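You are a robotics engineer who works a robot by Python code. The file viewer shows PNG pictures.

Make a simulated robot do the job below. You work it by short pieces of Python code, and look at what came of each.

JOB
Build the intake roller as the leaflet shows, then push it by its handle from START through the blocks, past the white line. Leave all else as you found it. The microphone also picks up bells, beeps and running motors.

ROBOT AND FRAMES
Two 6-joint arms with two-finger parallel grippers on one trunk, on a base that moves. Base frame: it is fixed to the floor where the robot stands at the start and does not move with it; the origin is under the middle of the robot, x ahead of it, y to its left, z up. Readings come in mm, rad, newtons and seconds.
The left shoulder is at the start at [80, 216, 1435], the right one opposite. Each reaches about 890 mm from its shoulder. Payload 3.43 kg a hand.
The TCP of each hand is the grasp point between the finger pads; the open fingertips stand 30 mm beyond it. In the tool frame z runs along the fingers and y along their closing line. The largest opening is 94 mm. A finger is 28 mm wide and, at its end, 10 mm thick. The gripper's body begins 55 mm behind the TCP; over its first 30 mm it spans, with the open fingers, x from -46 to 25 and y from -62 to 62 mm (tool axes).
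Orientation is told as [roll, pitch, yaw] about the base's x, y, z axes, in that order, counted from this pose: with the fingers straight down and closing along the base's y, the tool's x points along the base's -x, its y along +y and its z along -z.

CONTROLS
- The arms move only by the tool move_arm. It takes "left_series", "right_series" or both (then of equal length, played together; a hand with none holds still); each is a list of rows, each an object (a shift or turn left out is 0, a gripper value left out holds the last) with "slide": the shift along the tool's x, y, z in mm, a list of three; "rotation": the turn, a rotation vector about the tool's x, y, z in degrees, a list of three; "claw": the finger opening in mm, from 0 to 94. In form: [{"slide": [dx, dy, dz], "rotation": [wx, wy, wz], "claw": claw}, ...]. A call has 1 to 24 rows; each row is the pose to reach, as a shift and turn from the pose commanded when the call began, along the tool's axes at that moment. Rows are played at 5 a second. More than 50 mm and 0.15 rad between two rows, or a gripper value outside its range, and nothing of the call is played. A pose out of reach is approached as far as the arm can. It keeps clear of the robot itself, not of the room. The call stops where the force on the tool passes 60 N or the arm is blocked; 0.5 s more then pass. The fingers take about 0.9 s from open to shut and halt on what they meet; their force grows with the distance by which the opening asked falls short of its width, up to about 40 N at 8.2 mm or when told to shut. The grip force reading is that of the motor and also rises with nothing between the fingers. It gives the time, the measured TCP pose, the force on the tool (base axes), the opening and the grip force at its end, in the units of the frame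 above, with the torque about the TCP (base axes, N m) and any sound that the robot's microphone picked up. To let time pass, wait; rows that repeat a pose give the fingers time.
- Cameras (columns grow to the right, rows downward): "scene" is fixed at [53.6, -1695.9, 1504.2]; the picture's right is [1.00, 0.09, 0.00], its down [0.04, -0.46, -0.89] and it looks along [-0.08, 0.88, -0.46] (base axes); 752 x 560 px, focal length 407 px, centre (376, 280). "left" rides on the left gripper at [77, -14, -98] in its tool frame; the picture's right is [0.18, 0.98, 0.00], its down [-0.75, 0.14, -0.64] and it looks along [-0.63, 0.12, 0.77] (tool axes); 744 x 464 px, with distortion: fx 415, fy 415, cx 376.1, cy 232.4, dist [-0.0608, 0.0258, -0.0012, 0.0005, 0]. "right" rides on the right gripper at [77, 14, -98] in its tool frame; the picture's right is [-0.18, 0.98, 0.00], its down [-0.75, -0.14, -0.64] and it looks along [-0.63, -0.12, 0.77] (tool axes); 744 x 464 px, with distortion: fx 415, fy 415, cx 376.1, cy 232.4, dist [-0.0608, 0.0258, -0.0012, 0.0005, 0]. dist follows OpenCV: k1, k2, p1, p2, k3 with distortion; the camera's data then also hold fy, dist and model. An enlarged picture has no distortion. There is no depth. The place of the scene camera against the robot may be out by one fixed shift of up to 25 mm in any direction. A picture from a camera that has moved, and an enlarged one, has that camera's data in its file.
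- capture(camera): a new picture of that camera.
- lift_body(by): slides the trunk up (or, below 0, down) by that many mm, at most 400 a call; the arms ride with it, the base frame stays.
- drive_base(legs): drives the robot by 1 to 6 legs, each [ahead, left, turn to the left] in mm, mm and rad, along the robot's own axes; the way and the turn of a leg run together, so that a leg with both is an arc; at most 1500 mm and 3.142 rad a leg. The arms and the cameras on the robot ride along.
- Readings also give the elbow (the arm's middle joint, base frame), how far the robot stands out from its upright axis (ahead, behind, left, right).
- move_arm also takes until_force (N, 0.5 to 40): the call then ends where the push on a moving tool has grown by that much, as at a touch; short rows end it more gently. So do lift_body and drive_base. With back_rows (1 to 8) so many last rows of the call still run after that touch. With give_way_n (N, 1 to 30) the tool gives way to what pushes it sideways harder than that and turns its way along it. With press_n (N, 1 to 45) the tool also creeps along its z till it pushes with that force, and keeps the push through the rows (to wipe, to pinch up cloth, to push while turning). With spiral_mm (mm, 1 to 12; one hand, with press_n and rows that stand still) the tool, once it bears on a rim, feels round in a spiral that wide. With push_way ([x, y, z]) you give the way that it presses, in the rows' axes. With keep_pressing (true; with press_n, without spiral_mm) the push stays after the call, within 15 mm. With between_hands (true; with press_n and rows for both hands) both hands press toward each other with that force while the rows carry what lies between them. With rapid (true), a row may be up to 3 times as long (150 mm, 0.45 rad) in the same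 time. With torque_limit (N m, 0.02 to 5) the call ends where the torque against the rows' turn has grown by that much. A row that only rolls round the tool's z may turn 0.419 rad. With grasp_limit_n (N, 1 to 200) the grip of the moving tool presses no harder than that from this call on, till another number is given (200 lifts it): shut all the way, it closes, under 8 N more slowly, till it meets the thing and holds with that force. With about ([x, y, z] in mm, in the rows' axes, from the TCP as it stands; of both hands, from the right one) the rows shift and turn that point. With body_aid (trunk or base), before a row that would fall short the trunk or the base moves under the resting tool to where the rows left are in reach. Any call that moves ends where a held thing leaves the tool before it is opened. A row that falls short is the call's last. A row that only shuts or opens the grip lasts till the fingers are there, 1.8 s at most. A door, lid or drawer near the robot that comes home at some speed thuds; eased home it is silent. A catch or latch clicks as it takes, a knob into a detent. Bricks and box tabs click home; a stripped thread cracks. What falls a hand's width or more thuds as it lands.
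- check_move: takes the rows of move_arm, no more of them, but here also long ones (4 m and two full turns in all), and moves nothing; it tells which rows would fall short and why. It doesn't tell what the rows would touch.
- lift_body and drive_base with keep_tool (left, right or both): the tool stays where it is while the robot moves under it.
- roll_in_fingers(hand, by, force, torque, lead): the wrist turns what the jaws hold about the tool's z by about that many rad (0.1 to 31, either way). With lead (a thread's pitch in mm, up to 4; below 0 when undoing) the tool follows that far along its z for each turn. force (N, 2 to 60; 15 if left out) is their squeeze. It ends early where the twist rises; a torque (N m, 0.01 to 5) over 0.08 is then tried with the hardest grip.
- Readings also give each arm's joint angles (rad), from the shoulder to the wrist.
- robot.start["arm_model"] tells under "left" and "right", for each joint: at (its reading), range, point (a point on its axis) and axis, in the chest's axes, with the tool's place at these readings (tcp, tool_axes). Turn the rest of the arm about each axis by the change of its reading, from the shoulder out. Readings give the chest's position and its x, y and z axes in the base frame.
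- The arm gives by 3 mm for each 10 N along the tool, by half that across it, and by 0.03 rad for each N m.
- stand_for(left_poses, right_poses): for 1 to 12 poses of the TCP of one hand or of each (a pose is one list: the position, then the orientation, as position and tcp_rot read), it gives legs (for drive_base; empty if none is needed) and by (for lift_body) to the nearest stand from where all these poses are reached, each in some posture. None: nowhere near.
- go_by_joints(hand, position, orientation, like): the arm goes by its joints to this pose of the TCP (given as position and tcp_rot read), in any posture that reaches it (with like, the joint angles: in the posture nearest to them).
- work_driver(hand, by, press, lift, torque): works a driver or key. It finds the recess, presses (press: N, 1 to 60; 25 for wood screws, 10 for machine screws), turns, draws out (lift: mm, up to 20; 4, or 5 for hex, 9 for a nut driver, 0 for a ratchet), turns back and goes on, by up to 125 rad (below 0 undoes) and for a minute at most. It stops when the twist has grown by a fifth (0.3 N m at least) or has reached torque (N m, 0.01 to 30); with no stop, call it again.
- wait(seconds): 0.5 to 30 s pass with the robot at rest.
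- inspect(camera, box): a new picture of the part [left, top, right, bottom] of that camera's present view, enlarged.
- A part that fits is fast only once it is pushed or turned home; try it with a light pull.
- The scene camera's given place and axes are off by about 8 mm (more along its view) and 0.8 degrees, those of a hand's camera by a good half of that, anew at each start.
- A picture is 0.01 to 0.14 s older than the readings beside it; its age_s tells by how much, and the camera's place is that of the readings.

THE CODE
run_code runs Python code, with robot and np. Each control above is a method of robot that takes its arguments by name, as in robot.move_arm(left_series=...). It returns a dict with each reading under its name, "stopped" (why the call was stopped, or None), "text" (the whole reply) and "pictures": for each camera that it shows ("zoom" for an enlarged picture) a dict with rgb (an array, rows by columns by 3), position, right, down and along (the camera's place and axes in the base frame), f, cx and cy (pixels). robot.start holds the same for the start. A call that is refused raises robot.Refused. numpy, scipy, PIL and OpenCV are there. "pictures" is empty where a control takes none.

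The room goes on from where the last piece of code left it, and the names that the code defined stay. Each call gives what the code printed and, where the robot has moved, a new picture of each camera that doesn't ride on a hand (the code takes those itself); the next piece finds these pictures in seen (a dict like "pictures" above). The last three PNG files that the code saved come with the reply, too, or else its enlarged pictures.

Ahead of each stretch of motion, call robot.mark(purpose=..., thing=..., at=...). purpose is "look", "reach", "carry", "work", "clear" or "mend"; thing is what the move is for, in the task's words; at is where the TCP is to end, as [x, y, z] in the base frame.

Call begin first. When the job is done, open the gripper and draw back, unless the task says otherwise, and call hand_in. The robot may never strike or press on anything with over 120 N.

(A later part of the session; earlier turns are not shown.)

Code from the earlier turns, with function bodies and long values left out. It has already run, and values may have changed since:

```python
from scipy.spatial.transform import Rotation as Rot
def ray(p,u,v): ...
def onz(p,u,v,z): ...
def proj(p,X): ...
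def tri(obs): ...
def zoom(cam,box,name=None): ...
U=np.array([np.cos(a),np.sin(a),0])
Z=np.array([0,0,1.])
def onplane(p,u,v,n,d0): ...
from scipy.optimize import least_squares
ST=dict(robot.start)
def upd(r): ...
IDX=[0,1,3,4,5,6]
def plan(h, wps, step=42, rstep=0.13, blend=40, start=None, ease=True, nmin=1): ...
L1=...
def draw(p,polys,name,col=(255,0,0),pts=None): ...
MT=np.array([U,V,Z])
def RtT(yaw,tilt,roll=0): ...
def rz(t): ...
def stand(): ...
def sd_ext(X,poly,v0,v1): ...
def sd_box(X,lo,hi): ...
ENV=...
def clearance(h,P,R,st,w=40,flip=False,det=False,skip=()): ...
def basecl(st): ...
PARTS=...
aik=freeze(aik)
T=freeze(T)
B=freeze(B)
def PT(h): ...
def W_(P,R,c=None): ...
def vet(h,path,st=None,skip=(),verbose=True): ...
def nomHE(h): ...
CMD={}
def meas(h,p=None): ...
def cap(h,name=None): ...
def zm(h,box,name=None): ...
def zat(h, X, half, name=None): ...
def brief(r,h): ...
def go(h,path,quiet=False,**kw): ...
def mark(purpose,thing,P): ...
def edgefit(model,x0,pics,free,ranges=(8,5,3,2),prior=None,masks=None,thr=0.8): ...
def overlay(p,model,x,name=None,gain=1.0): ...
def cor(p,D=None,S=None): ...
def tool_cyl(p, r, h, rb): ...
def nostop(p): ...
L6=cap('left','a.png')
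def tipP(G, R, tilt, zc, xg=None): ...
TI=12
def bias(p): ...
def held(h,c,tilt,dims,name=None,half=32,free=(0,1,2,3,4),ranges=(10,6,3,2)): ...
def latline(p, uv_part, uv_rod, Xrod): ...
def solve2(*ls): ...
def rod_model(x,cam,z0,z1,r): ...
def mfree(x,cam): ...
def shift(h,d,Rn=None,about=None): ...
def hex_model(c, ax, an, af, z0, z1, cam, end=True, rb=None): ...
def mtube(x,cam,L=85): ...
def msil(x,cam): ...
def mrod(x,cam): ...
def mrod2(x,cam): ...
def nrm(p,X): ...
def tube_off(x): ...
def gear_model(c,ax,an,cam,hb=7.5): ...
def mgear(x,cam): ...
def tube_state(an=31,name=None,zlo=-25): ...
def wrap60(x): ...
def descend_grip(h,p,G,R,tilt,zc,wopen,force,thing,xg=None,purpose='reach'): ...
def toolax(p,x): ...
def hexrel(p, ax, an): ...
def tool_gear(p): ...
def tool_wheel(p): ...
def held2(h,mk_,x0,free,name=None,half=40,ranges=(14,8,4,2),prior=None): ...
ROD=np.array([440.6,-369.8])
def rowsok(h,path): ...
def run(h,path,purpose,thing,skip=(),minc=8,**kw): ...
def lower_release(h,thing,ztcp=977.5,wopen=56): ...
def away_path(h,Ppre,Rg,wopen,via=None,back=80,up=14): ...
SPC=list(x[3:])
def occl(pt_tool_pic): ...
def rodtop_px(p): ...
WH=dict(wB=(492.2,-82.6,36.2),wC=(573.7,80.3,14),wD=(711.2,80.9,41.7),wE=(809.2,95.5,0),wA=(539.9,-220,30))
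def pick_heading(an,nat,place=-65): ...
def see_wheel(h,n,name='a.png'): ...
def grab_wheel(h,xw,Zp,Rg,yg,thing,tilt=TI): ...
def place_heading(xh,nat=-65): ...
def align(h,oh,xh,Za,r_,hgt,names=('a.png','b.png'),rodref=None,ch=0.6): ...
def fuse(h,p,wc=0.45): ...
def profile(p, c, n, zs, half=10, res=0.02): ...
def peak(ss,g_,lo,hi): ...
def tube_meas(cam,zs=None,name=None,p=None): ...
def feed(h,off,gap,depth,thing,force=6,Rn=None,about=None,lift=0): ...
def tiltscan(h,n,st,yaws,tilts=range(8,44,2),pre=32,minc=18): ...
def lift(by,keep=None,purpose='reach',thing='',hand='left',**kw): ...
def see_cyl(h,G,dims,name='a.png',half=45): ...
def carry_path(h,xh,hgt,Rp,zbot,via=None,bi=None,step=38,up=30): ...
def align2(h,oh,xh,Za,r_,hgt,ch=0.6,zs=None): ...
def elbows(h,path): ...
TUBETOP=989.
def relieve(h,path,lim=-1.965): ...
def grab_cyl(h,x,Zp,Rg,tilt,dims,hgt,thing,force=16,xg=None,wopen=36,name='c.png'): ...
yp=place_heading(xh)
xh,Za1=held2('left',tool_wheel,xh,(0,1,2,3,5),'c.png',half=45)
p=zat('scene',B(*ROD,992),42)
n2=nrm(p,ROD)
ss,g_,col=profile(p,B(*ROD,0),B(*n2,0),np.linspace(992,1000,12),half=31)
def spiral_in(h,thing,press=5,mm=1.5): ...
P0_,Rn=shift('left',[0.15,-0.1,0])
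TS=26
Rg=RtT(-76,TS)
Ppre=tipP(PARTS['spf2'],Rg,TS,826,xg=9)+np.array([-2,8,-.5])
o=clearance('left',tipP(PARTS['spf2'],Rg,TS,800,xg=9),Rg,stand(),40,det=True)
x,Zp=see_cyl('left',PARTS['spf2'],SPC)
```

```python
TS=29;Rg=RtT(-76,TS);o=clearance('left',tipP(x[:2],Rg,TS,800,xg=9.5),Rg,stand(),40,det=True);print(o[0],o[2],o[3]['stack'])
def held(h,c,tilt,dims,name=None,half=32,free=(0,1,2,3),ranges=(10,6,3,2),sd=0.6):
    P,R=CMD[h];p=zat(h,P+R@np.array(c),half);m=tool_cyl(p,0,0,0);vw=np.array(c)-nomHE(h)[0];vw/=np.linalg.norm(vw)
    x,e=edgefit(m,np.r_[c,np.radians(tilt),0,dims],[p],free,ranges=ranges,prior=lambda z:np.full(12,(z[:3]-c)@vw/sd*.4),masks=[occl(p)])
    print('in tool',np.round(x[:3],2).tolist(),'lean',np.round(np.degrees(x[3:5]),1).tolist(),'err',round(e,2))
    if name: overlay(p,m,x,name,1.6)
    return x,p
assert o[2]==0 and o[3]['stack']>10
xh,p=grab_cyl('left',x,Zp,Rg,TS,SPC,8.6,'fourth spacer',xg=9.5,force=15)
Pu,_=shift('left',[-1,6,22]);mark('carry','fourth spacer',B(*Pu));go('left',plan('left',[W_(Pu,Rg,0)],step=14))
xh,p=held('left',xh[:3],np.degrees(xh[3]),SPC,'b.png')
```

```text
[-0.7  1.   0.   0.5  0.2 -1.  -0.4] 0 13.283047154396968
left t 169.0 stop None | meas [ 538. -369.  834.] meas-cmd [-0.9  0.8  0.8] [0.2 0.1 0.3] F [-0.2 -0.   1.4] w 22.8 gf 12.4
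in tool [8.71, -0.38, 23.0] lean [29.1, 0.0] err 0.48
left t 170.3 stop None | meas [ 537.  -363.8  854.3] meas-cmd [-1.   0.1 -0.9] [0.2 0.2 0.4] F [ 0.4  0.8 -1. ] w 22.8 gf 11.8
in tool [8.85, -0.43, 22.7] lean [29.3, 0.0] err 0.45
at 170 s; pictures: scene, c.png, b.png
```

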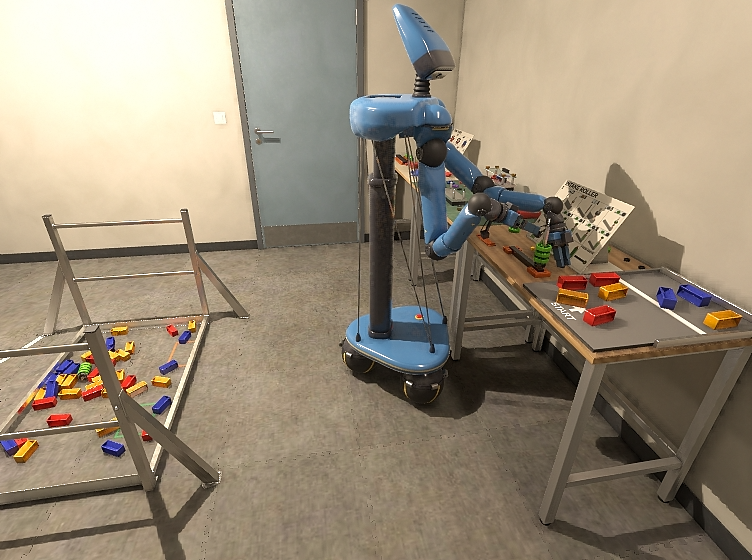

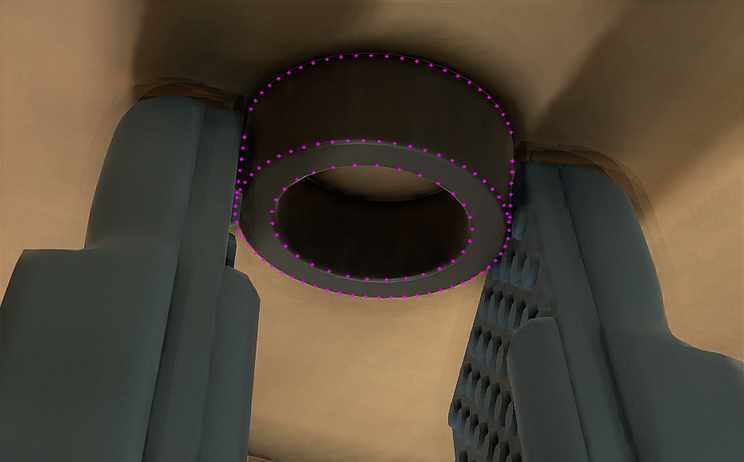

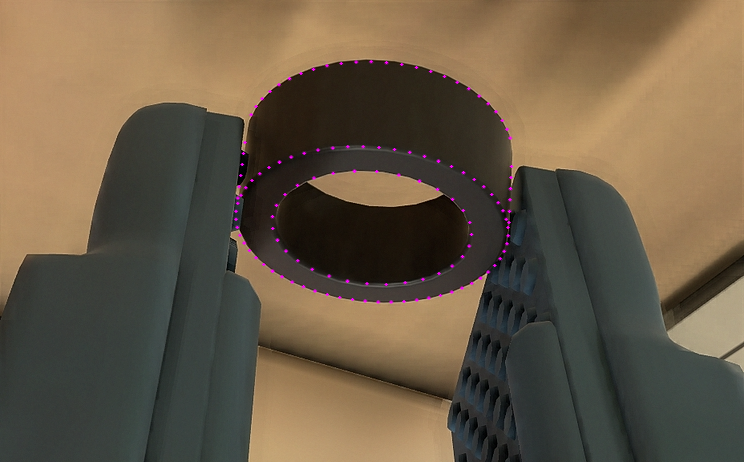

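```python
Rp=RtT(-70,np.degrees(xh[3]));BIR=np.array([0,.2,.4])
run('left',carry_path('left',xh,8.5,Rp,TUBETOP+3,via=[(535,-320,1010)],step=40,up=0),'carry','fourth spacer')
xh,Za1=held('left',xh[:3],np.degrees(xh[3]),SPC,'c.png');off,own,zb=align2('left','right',xh,Za1,11.8,8.5)
```

```text
left 13 rows; joint margin 0.22 (6, '[-0.79  1.02  1.28  0.07 -1.79 -0.11]') reach viol 0 {'rod': (16, 12), 'stack': (18, 0)}
left t 173.6 stop None | meas [ 440.7 -366.2 1025. ] meas-cmd [ 0.9  0.1 -0. ] [-0. -0.  0.] F [ 0.   0.5 -0.5] w 22.8 gf 12.2
in tool [8.88, -0.4, 22.71] lean [28.8, 0.0] err 0.47
right tube centre 0.85 width 13.9 edge -0.13 angle 39.5 [(np.float64(-7.25), 15), (np.float64(-6.95), 32), (np.float64(-6.69), 5), (np.float64(-0.13), 45), (np.float64(0.15), 34), (np.float64(6.95), 206), (np.float64(7.23), 6)]
own-camera offset [-1.02, -1.36] tip r 2.95 two-camera offset [-0.48, -2.41] part bottom z 992.2 (pose 992.2 )
at 174 s; pictures: scene, c.png, a.png, b.png
```

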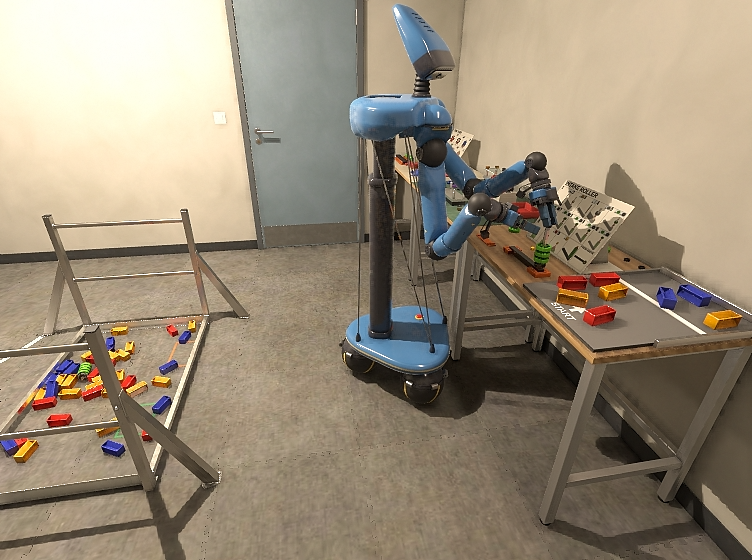

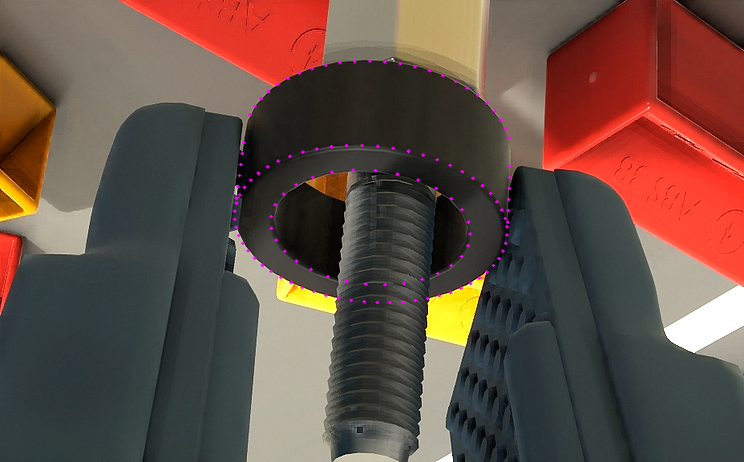

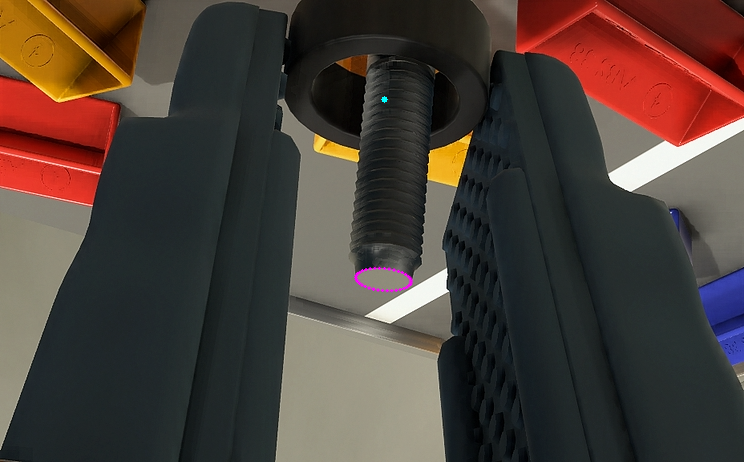

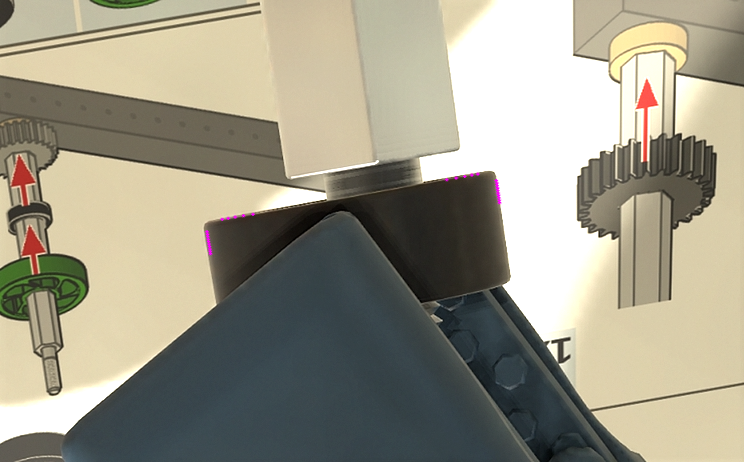

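```python
Pn,Rn=shift('left',[0.45,2.2,-1.8]);go('left',[W_(Pn,Rn,0)])
xh,Za1=held('left',xh[:3],np.degrees(xh[3]),SPC,'c.png');off,own,zb=align2('left','right',xh,Za1,11.8,8.5)
if np.linalg.norm(off)<1.1:
    feed('left',off,max(zb-TUBETOP,.6),9,'fourth spacer')
    lower_release('left','fourth spacer',ztcp=971.5,wopen=40);STACK=926.
    for y in(-103,-43,17):
        for t in(16,20,24,28):
            R=RtT(y,t);print(y,t,[(round(o[1],2),{k:round(v) for k,v in o[3].items() if v<34}) for o in[clearance('left',tipP(PARTS['wC'],R,t,z),R,stand(),76,det=True) for z in(800,830)]])
    zoom('scene',[510,225,580,285],'c.png')
```

```text
left t 174.3 stop None | meas [ 440.2 -365.  1023.7] meas-cmd [-0.1 -0.9  0.5] [-0.1 -0.1 -0. ] F [ 0.4 -0.2 -0.6] w 22.8 gf 12.3
in tool [8.83, -0.37, 22.83] lean [28.7, 0.0] err 0.48
right tube centre 0.88 width 13.84 edge -0.08 angle 39.2 [(np.float64(-8.14), 4), (np.float64(-7.22), 14), (np.float64(-6.92), 32), (np.float64(-0.08), 43), (np.float64(0.18), 31), (np.float64(6.92), 139), (np.float64(7.2), 6)]
own-camera offset [-1.08, 1.92] tip r 3.0 two-camera offset [-0.04, -0.19] part bottom z 990.1 (pose 990.5 )
left t 176.6 stop None | meas [ 440.1 -363.7 1013.9] meas-cmd [-0.2  0.2  1.2] [-0.1 -0.1 -0. ] F [ 0.2  0.5 -1.1] w 22.8 gf 11.9
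left t 178.0 stop None | meas [ 440.2 -364.5  971.3] meas-cmd [-0.2 -0.6 -0.2] [-0.1 -0.1 -0. ] F [-0.6  0.5  0.5] w 22.8 gf 12.1
left t 178.8 stop None | meas [ 439.9 -364.3  972.2] meas-cmd [-0.4 -0.4  0.7] [-0.1 -0.1 -0. ] F [ 0.4 -0.5 -0.8] w 40.2 gf 0.0
-103 16 [(np.float64(-0.08), {'table': 34}), (np.float64(-0.16), {})]
-103 20 [(np.float64(-0.06), {'table': 32}), (np.float64(-0.14), {})]
-103 24 [(np.float64(-0.04), {'table': 31}), (np.float64(-0.12), {})]
-103 28 [(np.float64(-0.02), {'table': 29}), (np.float64(-0.1), {})]
-43 16 [(np.float64(0.09), {'table': 22}), (np.float64(-0.0), {'table': 31})]
-43 20 [(np.float64(0.16), {'table': 20}), (np.float64(0.06), {'table': 26})]
-43 24 [(np.float64(0.23), {'table': 21}), (np.float64(0.13), {'table': 23})]
-43 28 [(np.float64(0.3), {'table': 26}), (np.float64(0.21), {'table': 24})]
17 16 [(np.float64(0.04), {'leaf': 29, 'table': 25}), (np.float64(-0.05), {})]
17 20 [(np.float64(0.09), {'leaf': 30, 'table': 23}), (np.float64(-0.0), {'table': 30})]
17 24 [(np.float64(0.14), {'leaf': 31, 'table': 23}), (np.float64(0.05), {'table': 28})]
17 28 [(np.float64(0.19), {'leaf': 32, 'table': 26}), (np.float64(0.1), {'table': 27})]
at 179 s; pictures: scene, a.png, b.png, c.png
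```

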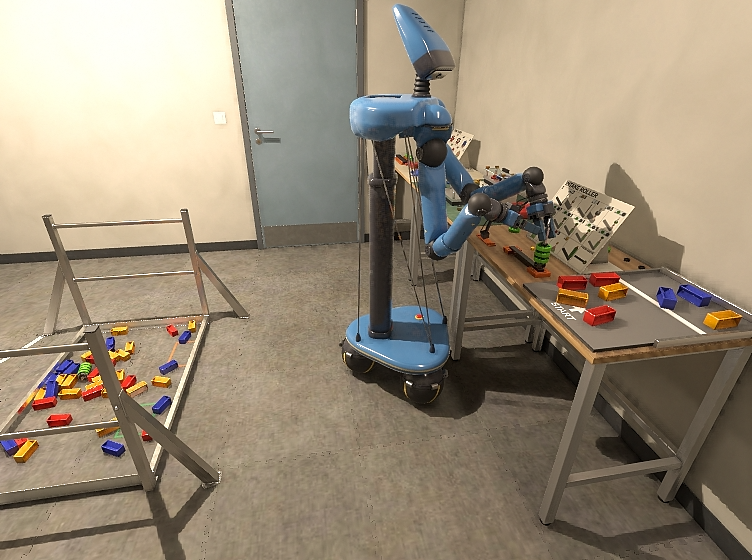

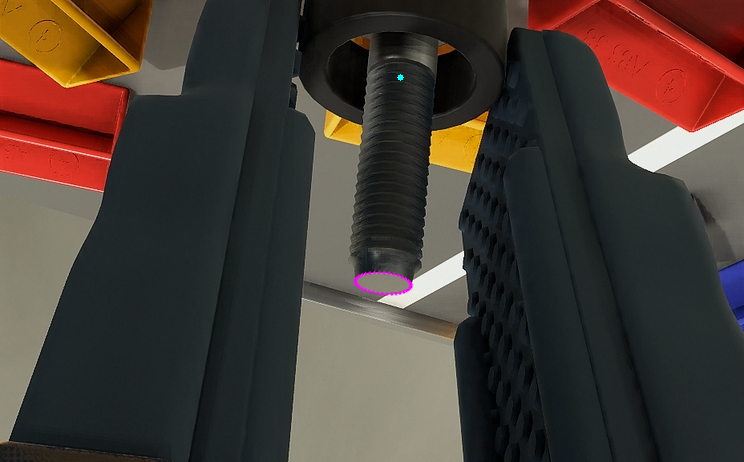

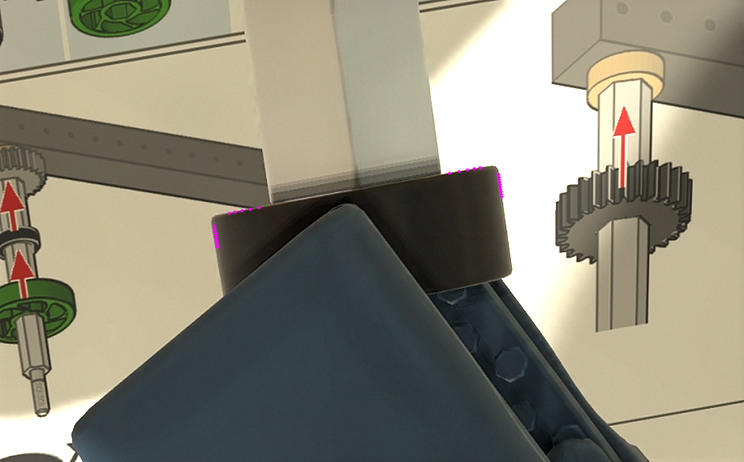

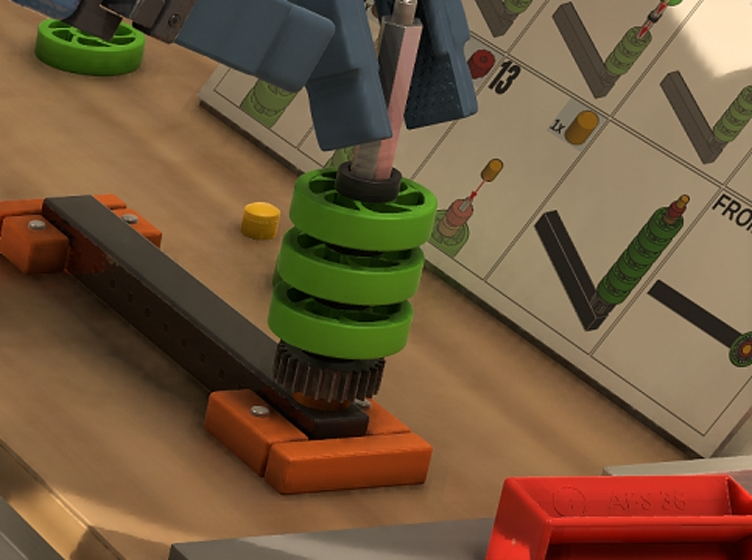

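```python
TUBEA=37.;yg=pick_heading(13,-30);TW=26;Rg=RtT(yg,TW);Ppre=tipP(WH['wC'],Rg,TW,830,xg=7)+np.array([-8,4,-.5])
print(yg,[(round(o[1],2),{k:round(v) for k,v in o[3].items() if v<34}) for o in[clearance('left',tipP(PARTS['wC'],Rg,TW,z),Rg,stand(),76,det=True) for z in(800,830)]])
run('left',away_path('left',Ppre,Rg,76,via=[(510,-70,940)]),'reach','fourth wheel')
xw,Zp=see_wheel('left','wC');zoom('scene',[440,150,580,290],'b.png');print(ST['left_elbow'])
```

```text
-29.0 [(np.float64(0.29), {'table': 27}), (np.float64(0.19), {'table': 25})]
left 14 rows; joint margin 0.04 (8, '[-0.47  0.31  2.14  0.05 -1.96 -0.05]') reach viol 0 {'rod': (25, 0), 'table': (27, 13)}
left t 182.1 stop None | meas [558.1  88.4 863.3] meas-cmd [-3.1  1.6  0.8] [ 0.  -0.   0.3] F [-0.3 -0.2 -0.2] w 76.4 gf 0.0
[574.56, 79.07, 814.72, 0.22, 27.03, 21.89, 11.38, 7.4, 14.57] hex 12.7 err 0.39
[160.1, 301.0, 868.0]
at 182 s; pictures: scene, a.png, b.png
```

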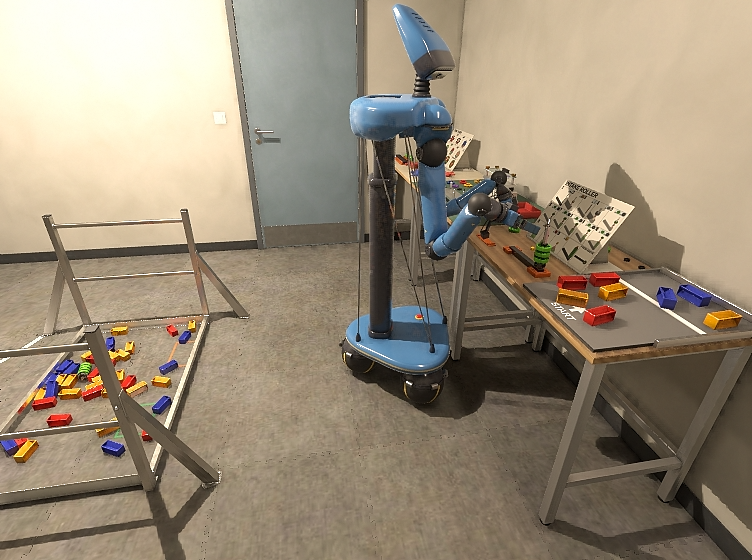

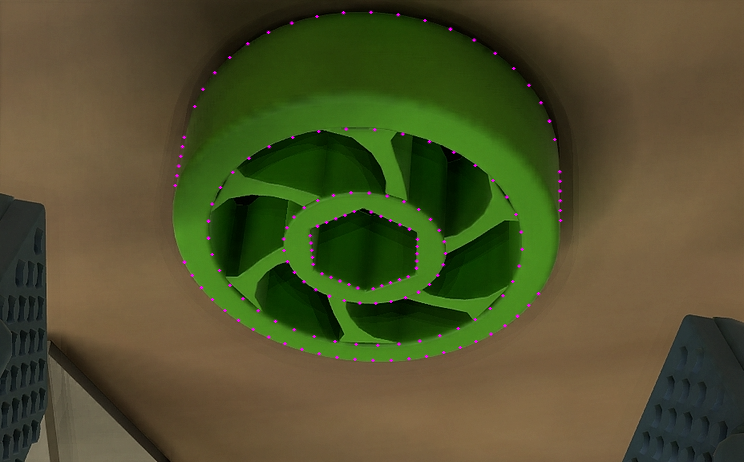

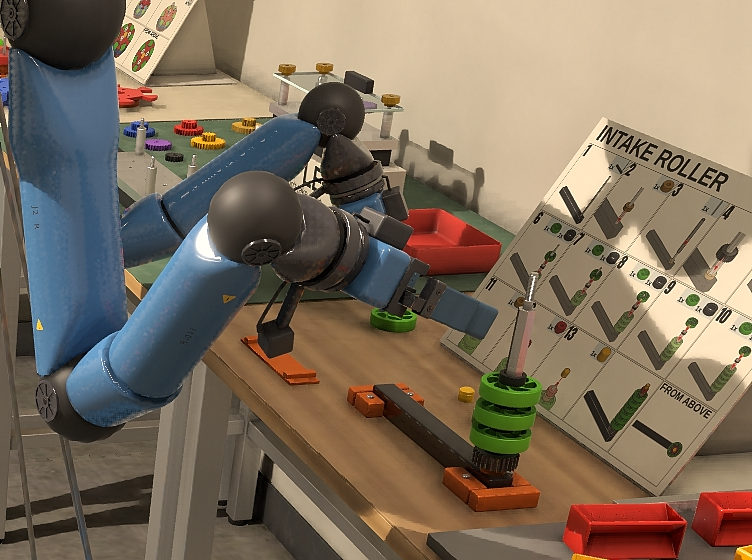

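```python
def grab_wheel(h,xw,Zp,Rg,yg,thing,tilt=TI,xg=4,force=25):
    Pg=descend_grip(h,Zp,xw[:2],Rg,tilt,xw[2]-14.75+0.7,68,force,thing,xg=xg*np.sign(tilt))
    c0=Rg.T@(xw[:3]-(Pg-bias(Zp)));c0[1]=-.2
    return held2(h,tool_wheel,np.r_[c0,np.radians(tilt),0,xw[3]-np.radians(yg+90)],(0,1,2,3,5),'c.png',half=45)
xh,p=grab_wheel('left',xw,Zp,Rg,yg,'fourth wheel',tilt=TW,xg=7.5,force=22)
a1=tube_meas('right')[2];a2=tube_meas('scene',zs=np.linspace(955,982,40))[2];TUBEA=(a1+a2)/2
yp=place_heading(xh);Rp=RtT(yp,np.degrees(xh[3])+.5);print('place heading',yp)
run('left',carry_path('left',xh,14.75,Rp,TUBETOP+3,via=[(520,-110,965)],step=42,bi=np.array([0.3,1.3,.3])),'carry','fourth wheel')
xh,Za1=held2('left',tool_wheel,xh,(0,1,2,3,5),'c.png',half=45);off,own,zb=align2('left','right',xh,Za1,26.9,14.75,ch=1.2)
```

```text
left t 184.4 stop None | meas [569.1  82.  835.3] meas-cmd [-2.8  1.1  2. ] [0.1 0.  0.4] F [ 0.3 -1.1  0.4] w 52.5 gf 19.3
in tool [5.38, -0.36, 20.04] lean [25.4, 0.0] hexrel 11.0 [] err 0.41
right tube centre 0.63 width 14.14 edge 0.03 angle 38.4 [(np.float64(-7.07), 266), (np.float64(-6.79), 39), (np.float64(0.03), 52), (np.float64(0.33), 51), (np.float64(7.07), 317)]
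scene tube centre 0.05 width 15.1 edge -1.53 angle 36.0 [(np.float64(-7.55), 8), (np.float64(-1.53), 23), (np.float64(6.21), 20), (np.float64(6.79), 6), (np.float64(7.55), 40)]
place heading -63.853569026870275
left 19 rows; joint margin 0.04 (10, '[-0.76  0.76  1.75 -0.01 -1.96  0.01]') reach viol 0 {'rod': (17, 18), 'table': (24, 0)}
left t 188.5 stop None | meas [ 439.7 -366.4 1027.8] meas-cmd [ 0.2 -1.6  0.4] [-0.   0.1  0.1] F [0.6 0.1 0. ] w 52.5 gf 19.0
in tool [5.38, -0.38, 19.95] lean [25.4, 0.0] hexrel 10.8 [] err 0.34
right tube centre 0.85 width 13.86 edge 0.21 angle 37.2 [(np.float64(-7.23), 15), (np.float64(-6.93), 36), (np.float64(-0.09), 45), (np.float64(0.21), 57), (np.float64(6.93), 300)]
own-camera offset [-0.4, -1.01] tip r 2.98 two-camera offset [0.05, -1.7] part bottom z 992.4 (pose 992.3 )
at 189 s; pictures: scene, c.png, a.png, b.png
```

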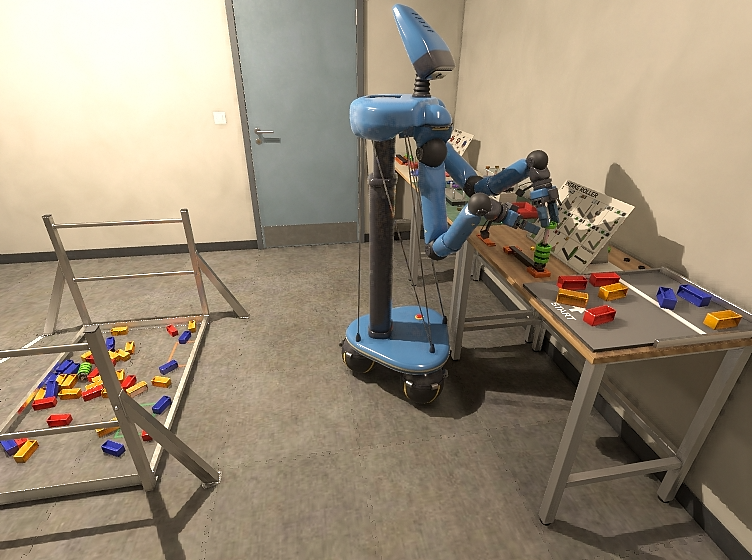

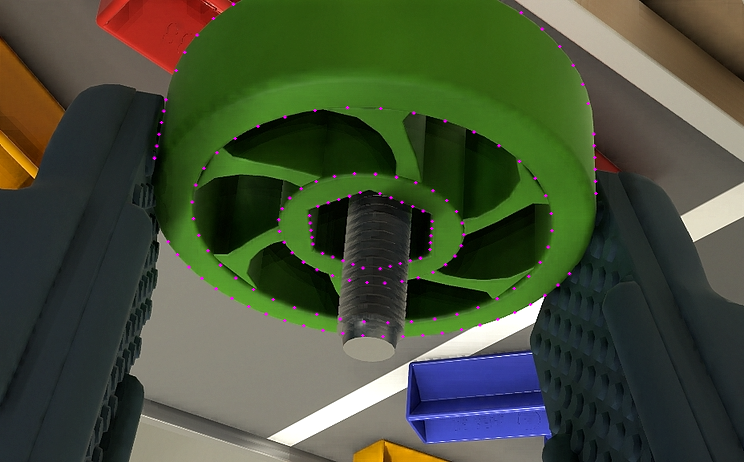

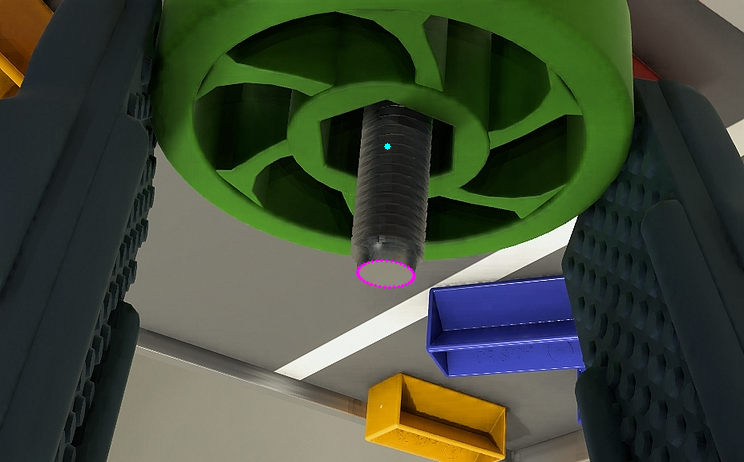

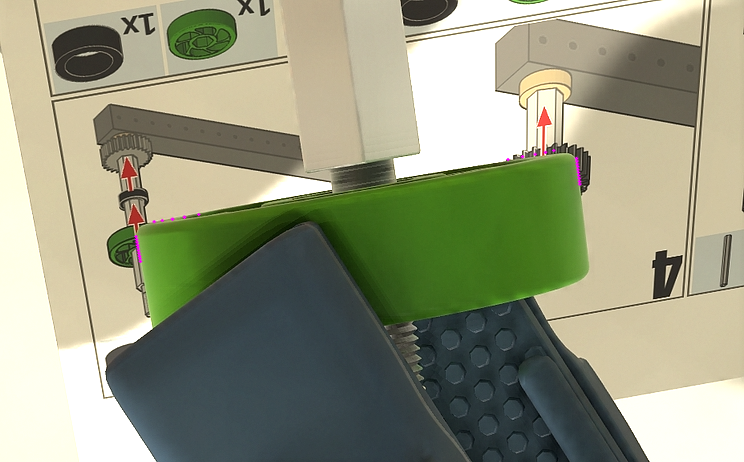

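```python
ROD=np.array([440.6,-368.9])
Pn,Rn=shift('left',[-0.05,1.55,-2.0]);go('left',[W_(Pn,Rn,0)])
xh,Za1=held2('left',tool_wheel,xh,(0,1,2,3,5),'c.png',half=45);off,own,zb=align2('left','right',xh,Za1,26.9,14.75,ch=1.2)
if np.linalg.norm(off)<0.9:
    feed('left',off,max(zb-TUBETOP,.6),15,'fourth wheel')
    lower_release('left','fourth wheel',ztcp=971.5,wopen=68);STACK=940.
    zoom('scene',[510,215,590,285],'c.png')
```

```text
left t 189.1 stop None | meas [ 438.2 -364.1 1025.9] meas-cmd [-1.2 -0.9  0.5] [0.  0.2 0. ] F [-0.  -0.5 -0.3] w 52.5 gf 19.4
in tool [5.37, -0.38, 19.96] lean [25.4, 0.0] hexrel 11.4 [] err 0.39
right tube centre -0.03 width 13.82 edge 0.23 angle 37.2 [(np.float64(-7.51), 4), (np.float64(-7.25), 16), (np.float64(-6.91), 38), (np.float64(-0.11), 51), (np.float64(0.23), 60), (np.float64(0.93), 4), (np.float64(6.91), 294)]
own-camera offset [-1.84, 2.17] tip r 3.0 two-camera offset [-0.9, 0.74] part bottom z 990.4 (pose 990.3 )
at 189 s; pictures: scene, c.png, a.png, b.png
```

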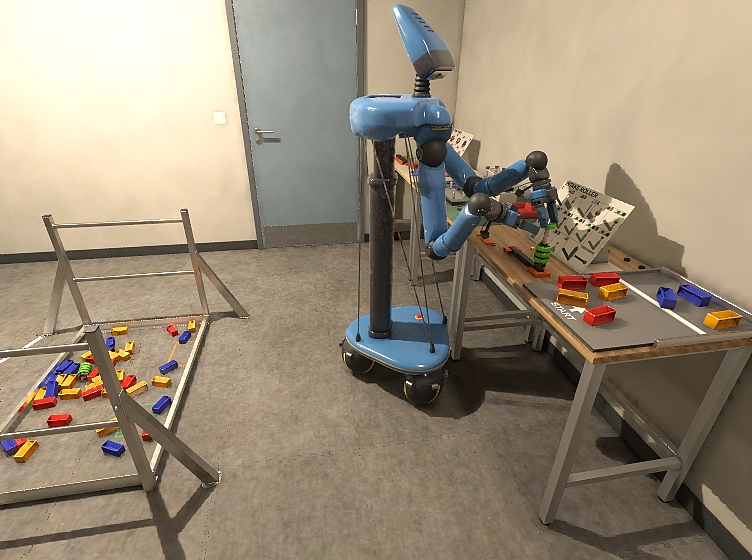

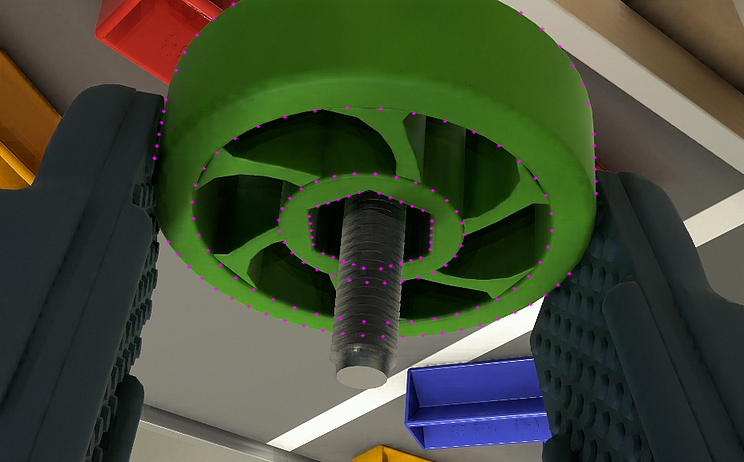

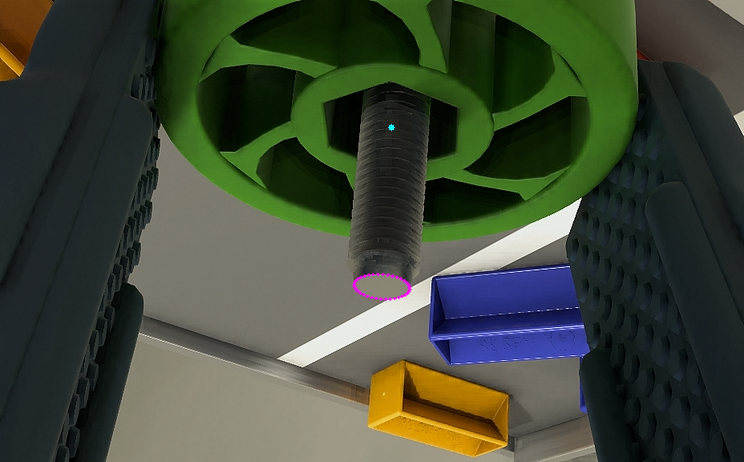

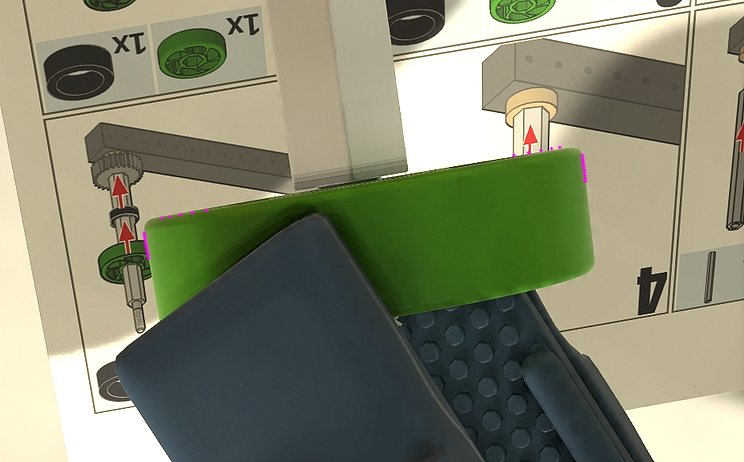

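```python
feed('left',np.array(off)*0.6,max(zb-TUBETOP,.6),15,'fourth wheel')
lower_release('left','fourth wheel',ztcp=971.5,wopen=68);STACK=940.
zoom('scene',[510,215,590,285],'c.png');None
```

```text
left t 191.2 stop None | meas [ 439.7 -363.8 1011.6] meas-cmd [-0.2 -0.1  0.6] [0.1 0.2 0.1] F [-0.3  0.2 -0.3] w 52.5 gf 18.9
left t 192.6 stop None | meas [ 440.2 -363.4  972.2] meas-cmd [0.3 0.2 0.7] [-0.1  0.1  0.1] F [ 0.9 -2.   1.5] w 52.5 gf 19.0
left t 193.4 stop None | meas [ 438.5 -362.2  971.5] meas-cmd [-1.4  1.5  0. ] [-0.   0.1  0.1] F [ 0.8 -0.2 -0.7] w 67.5 gf 0.0
at 193 s; pictures: scene, c.png
```

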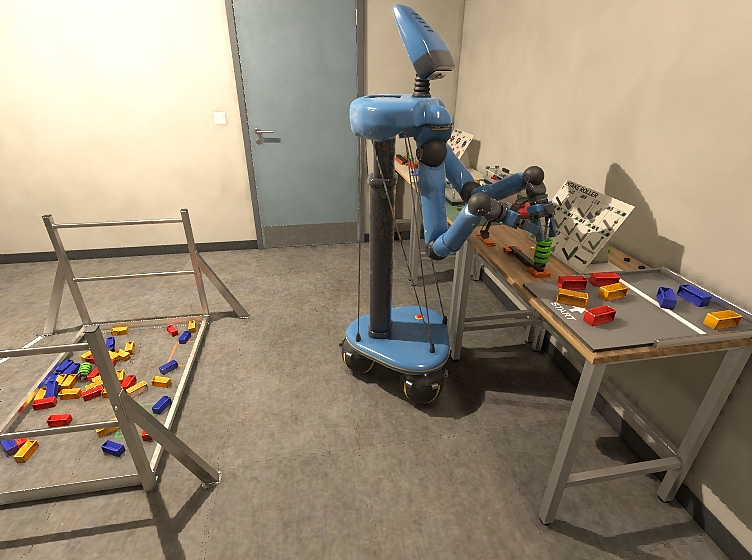

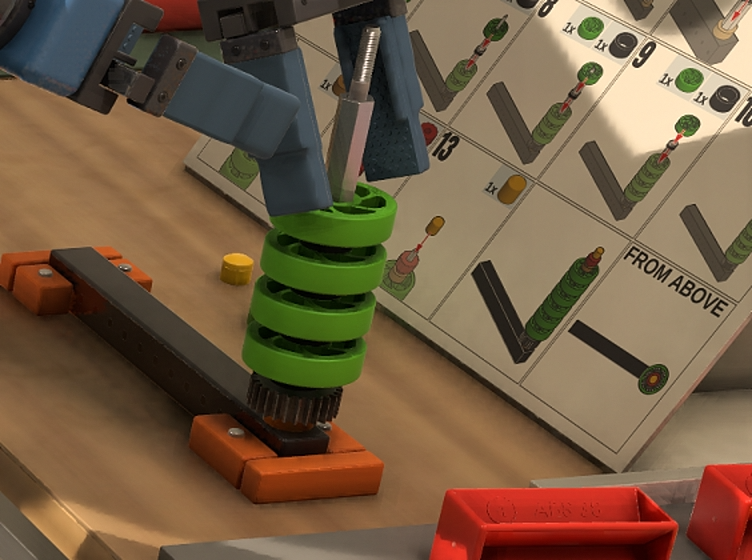

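```python
st=stand()
def cornerG(G,R,tilt,zc,ahead=1.8):
    # corner grip: part centre lies 'ahead' mm from the lowest corner, toward the flatter pad edge
    sg=np.sign(tilt);hd=R[:,2].copy();hd[2]=0;hd/=np.linalg.norm(hd)
    dd=ahead if abs(tilt)<45 else -ahead
    return np.array([G[0],G[1],zc])-hd*dd-R@np.array([13.7*sg,0,30.])
for n in('nut','b2'):
    for zc in(1030,1060,1090,1120,1150,1180):
        s_=(*st[:3],zc);best=[]
        for t in(-62,-60,-58,-56,-54):
            bb=None
            for y in range(100,136,2):
                R=RtT(y,t);os_=[clearance('left',cornerG(PARTS[n],R,t,z),R,s_,36,det=True,skip=('table',)) for z in(800,820)]
                if max(o[2] for o in os_)>0 or min(o[0][3] for o in os_)<.36: continue
                c=min(min(o[3].values()) for o in os_)
                if bb is None or c>bb[0]: bb=(round(c),t,y)
            best.append(bb)
        print(n,zc,best)
```

```text
nut 1030 [(14, -62, 100), (20, -60, 100), (27, -58, 100), (34, -56, 100), (36, -54, 100)]
nut 1060 [(38, -62, 100), (38, -60, 100), (37, -58, 100), (39, -56, 102), (38, -54, 102)]
nut 1090 [(40, -62, 102), (40, -60, 102), (39, -58, 102), (39, -56, 102), (38, -54, 102)]
nut 1120 [(39, -62, 104), (38, -60, 104), (37, -58, 104), (37, -56, 104), (36, -54, 104)]
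nut 1150 [(34, -62, 108), (36, -60, 106), (35, -58, 106), (32, -56, 108), (32, -54, 108)]
nut 1180 [(31, -62, 110), (31, -60, 110), (31, -58, 110), (30, -56, 110), (28, -54, 112)]
b2 1030 [(24, -62, 114), (24, -60, 116), (24, -58, 116), (23, -56, 116), (19, -54, 116)]
b2 1060 [(24, -62, 114), (24, -60, 116), (24, -58, 116), (18, -56, 118), (14, -54, 118)]
b2 1090 [(20, -62, 118), (20, -60, 118), (21, -58, 118), (13, -56, 120), (6, -54, 122)]
b2 1120 [(11, -62, 122), (12, -60, 122), (13, -58, 122), (5, -56, 124), (-4, -54, 126)]
b2 1150 [(4, -62, 126), (5, -60, 126), (-3, -58, 128), (-11, -56, 130), (-15, -54, 130)]
b2 1180 [(-7, -62, 132), (-15, -60, 134), None, None, None]
at 193 s; pictures: none, as the robot has not moved
```

```python
for t in(-62,-58,-54,34,40,46):
    bb=[]
    for y in(range(100,136,2) if t<0 else range(-90,-40,2)):
        R=RtT(y,t);os_=[clearance('left',cornerG(PARTS['nut'],R,t,z),R,st,40,det=True) for z in(800,820)]
        if max(o[2] for o in os_)>0 or min(o[0][3] for o in os_)<.34: continue
        ds={k:min(o[3][k] for o in os_) for k in os_[0][3]};tb=ds.pop('table');bb.append((round(min(ds.values())),y,round(tb),np.round(os_[0][0][IDX],2).tolist()))
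    print(t,max(bb) if bb else None)
# stand B
PARTS.update(wF=(848.5,-211,68),spR1=(873,-318,36),spR2=(877,-396,36))
ENV['rail']=lambda X:sd_box(X,(480,-455,800),(925,-434,826))
def bestori(h,n,s_,tilts,yaws,zs=(800,815)):
    bb=(-99,)
    for t in tilts:
        for y in yaws:
            R=RtT(y,t);os_=[clearance(h,cornerG(PARTS[n],R,t,z),R,s_,PARTS[n][2],det=True) for z in zs]
            if max(o[2] for o in os_)>0 or min(o[0][3] for o in os_)<.36 or min(o[1] for o in os_)<.1: continue
            ds={k:min(o[3][k] for o in os_) for k in os_[0][3]};ds['table']+=8;k=min(ds,key=ds.get)
            if ds[k]>bb[0]: bb=(round(ds[k]),k,t,y)
    return bb
for s_ in[(140,-585,38,1180),(140,-585,38,1230),(155,-620,50,1200),(155,-620,50,1250),(168,-670,62,1220),(168,-670,62,1270),(178,-720,75,1240),(178,-720,75,1300)]:
    s2=(s_[0],s_[1],np.radians(s_[2]),s_[3])
    print(s_,round(basecl(s2)),'wF',bestori('right','wF',s2,(-60,-55,-50),range(-100,-70,3)),'R1',bestori('right','spR1',s2,(22,26,30),range(30,80,5)),bestori('right','spR1',s2,(-60,),range(-130,-85,5)),'R2',bestori('right','spR2',s2,(10,18,26),range(-30,70,10)))
```

```text
-62 (22, 118, 13, [-0.01, 0.93, 0.38, 1.13, -0.76, 1.71])
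-58 (21, 118, 19, [-0.02, 0.95, 0.39, 1.01, -0.78, 1.82])
-54 (18, 120, 21, [-0.04, 0.93, 0.47, 0.84, -0.8, 2.0])
34 None
40 (1, -52, 27, [-0.1, 1.01, 0.44, 0.43, -0.86, -0.7])
46 (17, -58, 25, [-0.07, 1.01, 0.38, 0.65, -0.82, -0.97])
(140, -585, 38, 1180) 28 wF (26, 'prop', -55, -88) R1 (14, 'wall', 30, 70) (-8, 'blocks', -60, -90) R2 (11, 'leaf', 10, -10)
(140, -585, 38, 1230) 22 wF (25, 'leaf', -55, -88) R1 (17, 'wall', 30, 65) (5, 'rail', -60, -90) R2 (10, 'rail', 10, 0)
(155, -620, 50, 1200) 14 wF (22, 'wall', -50, -85) R1 (12, 'wall', 26, 70) (-17, 'blocks', -60, -90) R2 (13, 'wall', 10, -20)
(155, -620, 50, 1250) 8 wF (26, 'prop', -55, -88) R1 (17, 'wall', 30, 65) (5, 'rail', -60, -90) R2 (10, 'leaf', 10, -10)
(168, -670, 62, 1220) 9 wF (22, 'wall', -50, -85) R1 (14, 'wall', 26, 65) (-12, 'blocks', -60, -90) R2 (13, 'wall', 10, -30)
(168, -670, 62, 1270) 4 wF (26, 'prop', -55, -88) R1 (19, 'leaf', 30, 60) (6, 'rail', -60, -110) R2 (11, 'rail', 10, -10)
(178, -720, 75, 1240) -28 wF (27, 'prop', -50, -88) R1 (17, 'blocks', 30, 65) (-1, 'blocks', -60, -90) R2 (13, 'wall', 10, -30)
(178, -720, 75, 1300) -28 wF (26, 'prop', -55, -88) R1 (17, 'wall', 30, 65) (14, 'rail', -60, -130) R2 (11, 'rail', 10, -10)
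at 193 s; pictures: none, as the robot has not moved
```

```python
Rw=cap('right','a.png');Sw=zoom('scene',[600,170,752,300],'b.png')
print(T(onplane(cor(Rw),272,103,U,940)),proj(cor(Sw),onplane(cor(Rw),272,103,U,940)))
draw(L6,[[B(596,v,800),B(745,v,1066)] for v in(5,10,15)],'c.png');None
```

```text
[ 940.  -508.9  921.9] [485. 347.]
at 193 s; pictures: a.png, b.png, c.png
```

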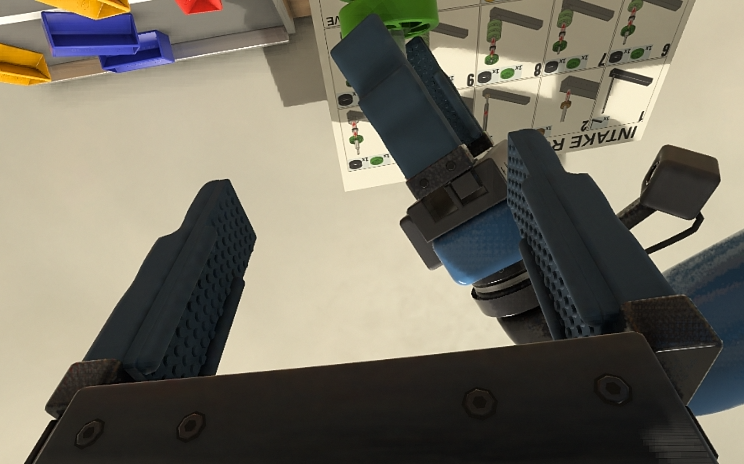

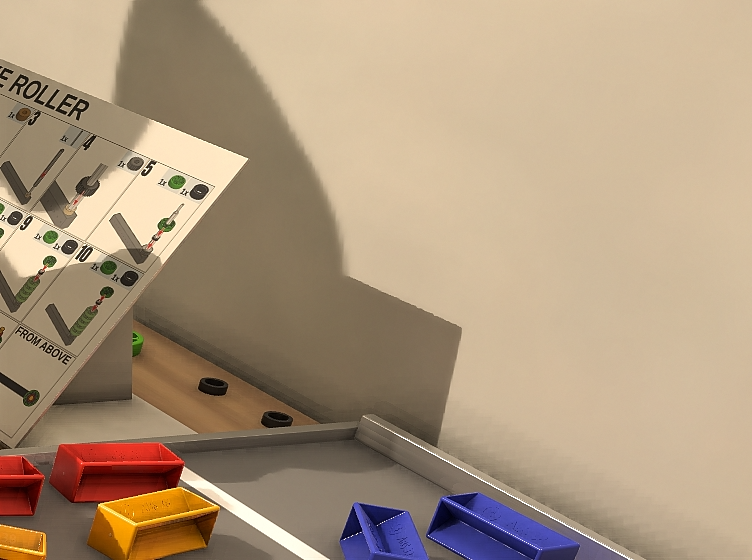

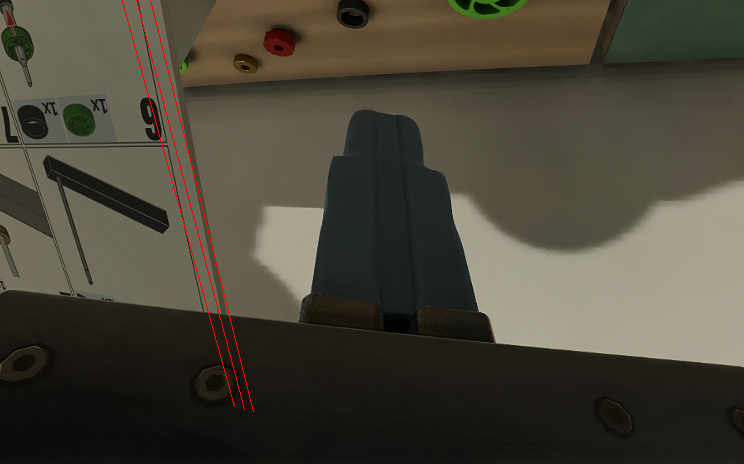

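```python
X,e=tri([(cor(Rw),271.5,104),(cor(Sw),462,328)]);print('wall',T(X),e)
def linefit(x):
    A_=B(x[0],x[1],800);C_=B(x[2],x[1],1065);r=[]
    for p,pts in((L6,[(160,0),(190,165),(220,312)]),(L1,[(258,144),(330,237),(410,331)]),(Sw,[])):
        for u,v in pts:
            o,d=ray(cor(p),u,v);n=np.cross(C_-A_,d);r.append((o-A_)@n/np.linalg.norm(n))
    return r+[(x[0]-596)/3,(x[2]-746)/3]
so=least_squares(linefit,[596,8,746]);print(so.x,so.fun)
print('back rail',T(onplane(cor(Sw),370,416,U,922)),'left rail',[T(onz(cor(Sw),u,v,z)) for u,v,z in((360,422,818),(180,437,818),(360,428,818))])
X,e=tri([(cor(Rw),296,35),(cor(Sw),370,415)]);print('rail corner',T(X),e)
Zk=zm('right',[230,0,330,62],'a.png');Sk=zoom('scene',[625,250,675,287],'b.png')
```

```text
wall [ 916.  -504.6  931.8] [6.6 6.6]
[589.1  13.3 732. ] [ 1.4  1.9  2.9  1.  -4.3 -4.8 -2.3 -4.7]
back rail [ 922.  -445.7  828.8] left rail [array([ 924.6, -436.1,  818. ]), array([ 739. , -436.7,  818. ]), array([ 914.5, -447.1,  818. ])]
rail corner [ 921.6 -445.8  827.8] [1.9 1.9]
at 193 s; pictures: a.png, b.png
```

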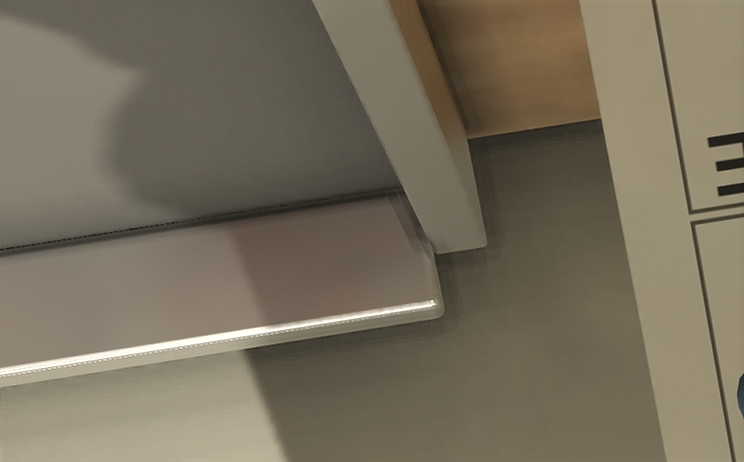

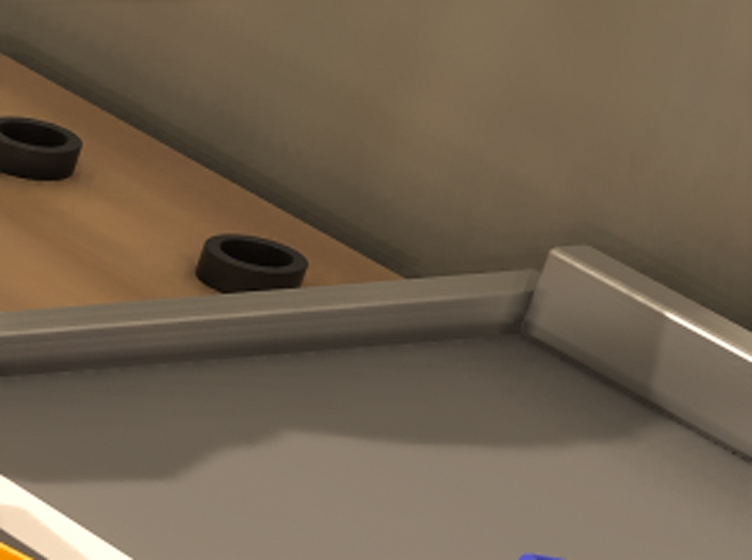

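```python
WALL=927.
ENV['wall']=lambda X:WALL-X[:,0]
ENV['leaf']=lambda X:sd_ext(X,[(594,800),(601,800),(751,1062),(743,1066)],-413,13)
_clear0=clearance
def clearance(h,P,R,st,w=40,flip=False,det=False,skip=()):
    q,mar,viol,ds=_clear0(h,P,R,st,w,flip,True,skip);ds['fwall']+=WALL-935-5
    return (q,mar,viol,ds) if det else min(min(ds.values()),mar*200+10,30-viol*10 if viol>0 else 1e9)
def RR(hd,tilt,phi): return RtT(hd,tilt)@rz(np.radians(phi))
for y in(114,116,118,120):
    R=RtT(y,-59);o=clearance('left',cornerG(PARTS['nut'],R,-59,800),R,st,40,det=True);print(y,o[0][3],o[2],{k:round(v) for k,v in o[3].items() if v<40})
Rn_=RtT(118,-59);print(np.abs(RR(-62,59,180)-Rn_).max())
hd=Rn_[:,2].copy();hd[2]=0;hd/=np.linalg.norm(hd)
Ppre=cornerG(PARTS['nut'],Rn_,-59,822)-hd*22
P,R=PT('left')
for sg in(1,-1):
    wps=[W_(P+np.array([-30,65,22]),RR(-64,30,0),60),W_(np.array([500,-130,1000]),RR(-60,45,sg*45),50),W_(np.array([590,30,975]),RR(-50,55,sg*95),44),W_(np.array([720,100,915]),RR(-55,59,sg*150),42),W_(np.array([800,45,865]),RR(-62,59,sg*180),42),W_(Ppre,Rn_,42)]
    path=plan('left',wps,rstep=0.145,blend=45);vet('left',path);print(np.round(aik('left',*[T(path[15][0]),MT@path[15][1]],st)[0],2).tolist())
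    if sg==1: p1=path
    else: p2=path
```

```text
114 0.21802417978315503 8.244251850414457 {'prop': 26, 'table': 18}
116 0.2180241797831548 3.7124861431842646 {'prop': 25, 'table': 18}
118 0.3940898437298933 0 {'prop': 22, 'table': 18}
120 0.5008102889419904 0 {'prop': 19, 'table': 18}
1.1102230246251565e-16
left 28 rows; joint margin -0.06 (18, '[ 0.18  0.27  1.91  0.69 -1.39 -3.06]') reach viol 0 {'leaf': (43, 17), 'prop': (29, 27), 'rod': (26, 0), 'table': (28, 16)}
[0.06, 0.19, 0.0, 2.13, 0.55, -1.46, -2.48]
left 28 rows; joint margin 0.17 (3, '[-0.81  0.59  1.84  0.02 -1.83  0.23]') reach viol 0 {'prop': (29, 27), 'rod': (26, 0), 'table': (29, 16)}
[-0.02, 0.17, 0.0, 2.23, 0.46, -1.53, 1.39]
at 193 s; pictures: none, as the robot has not moved
```

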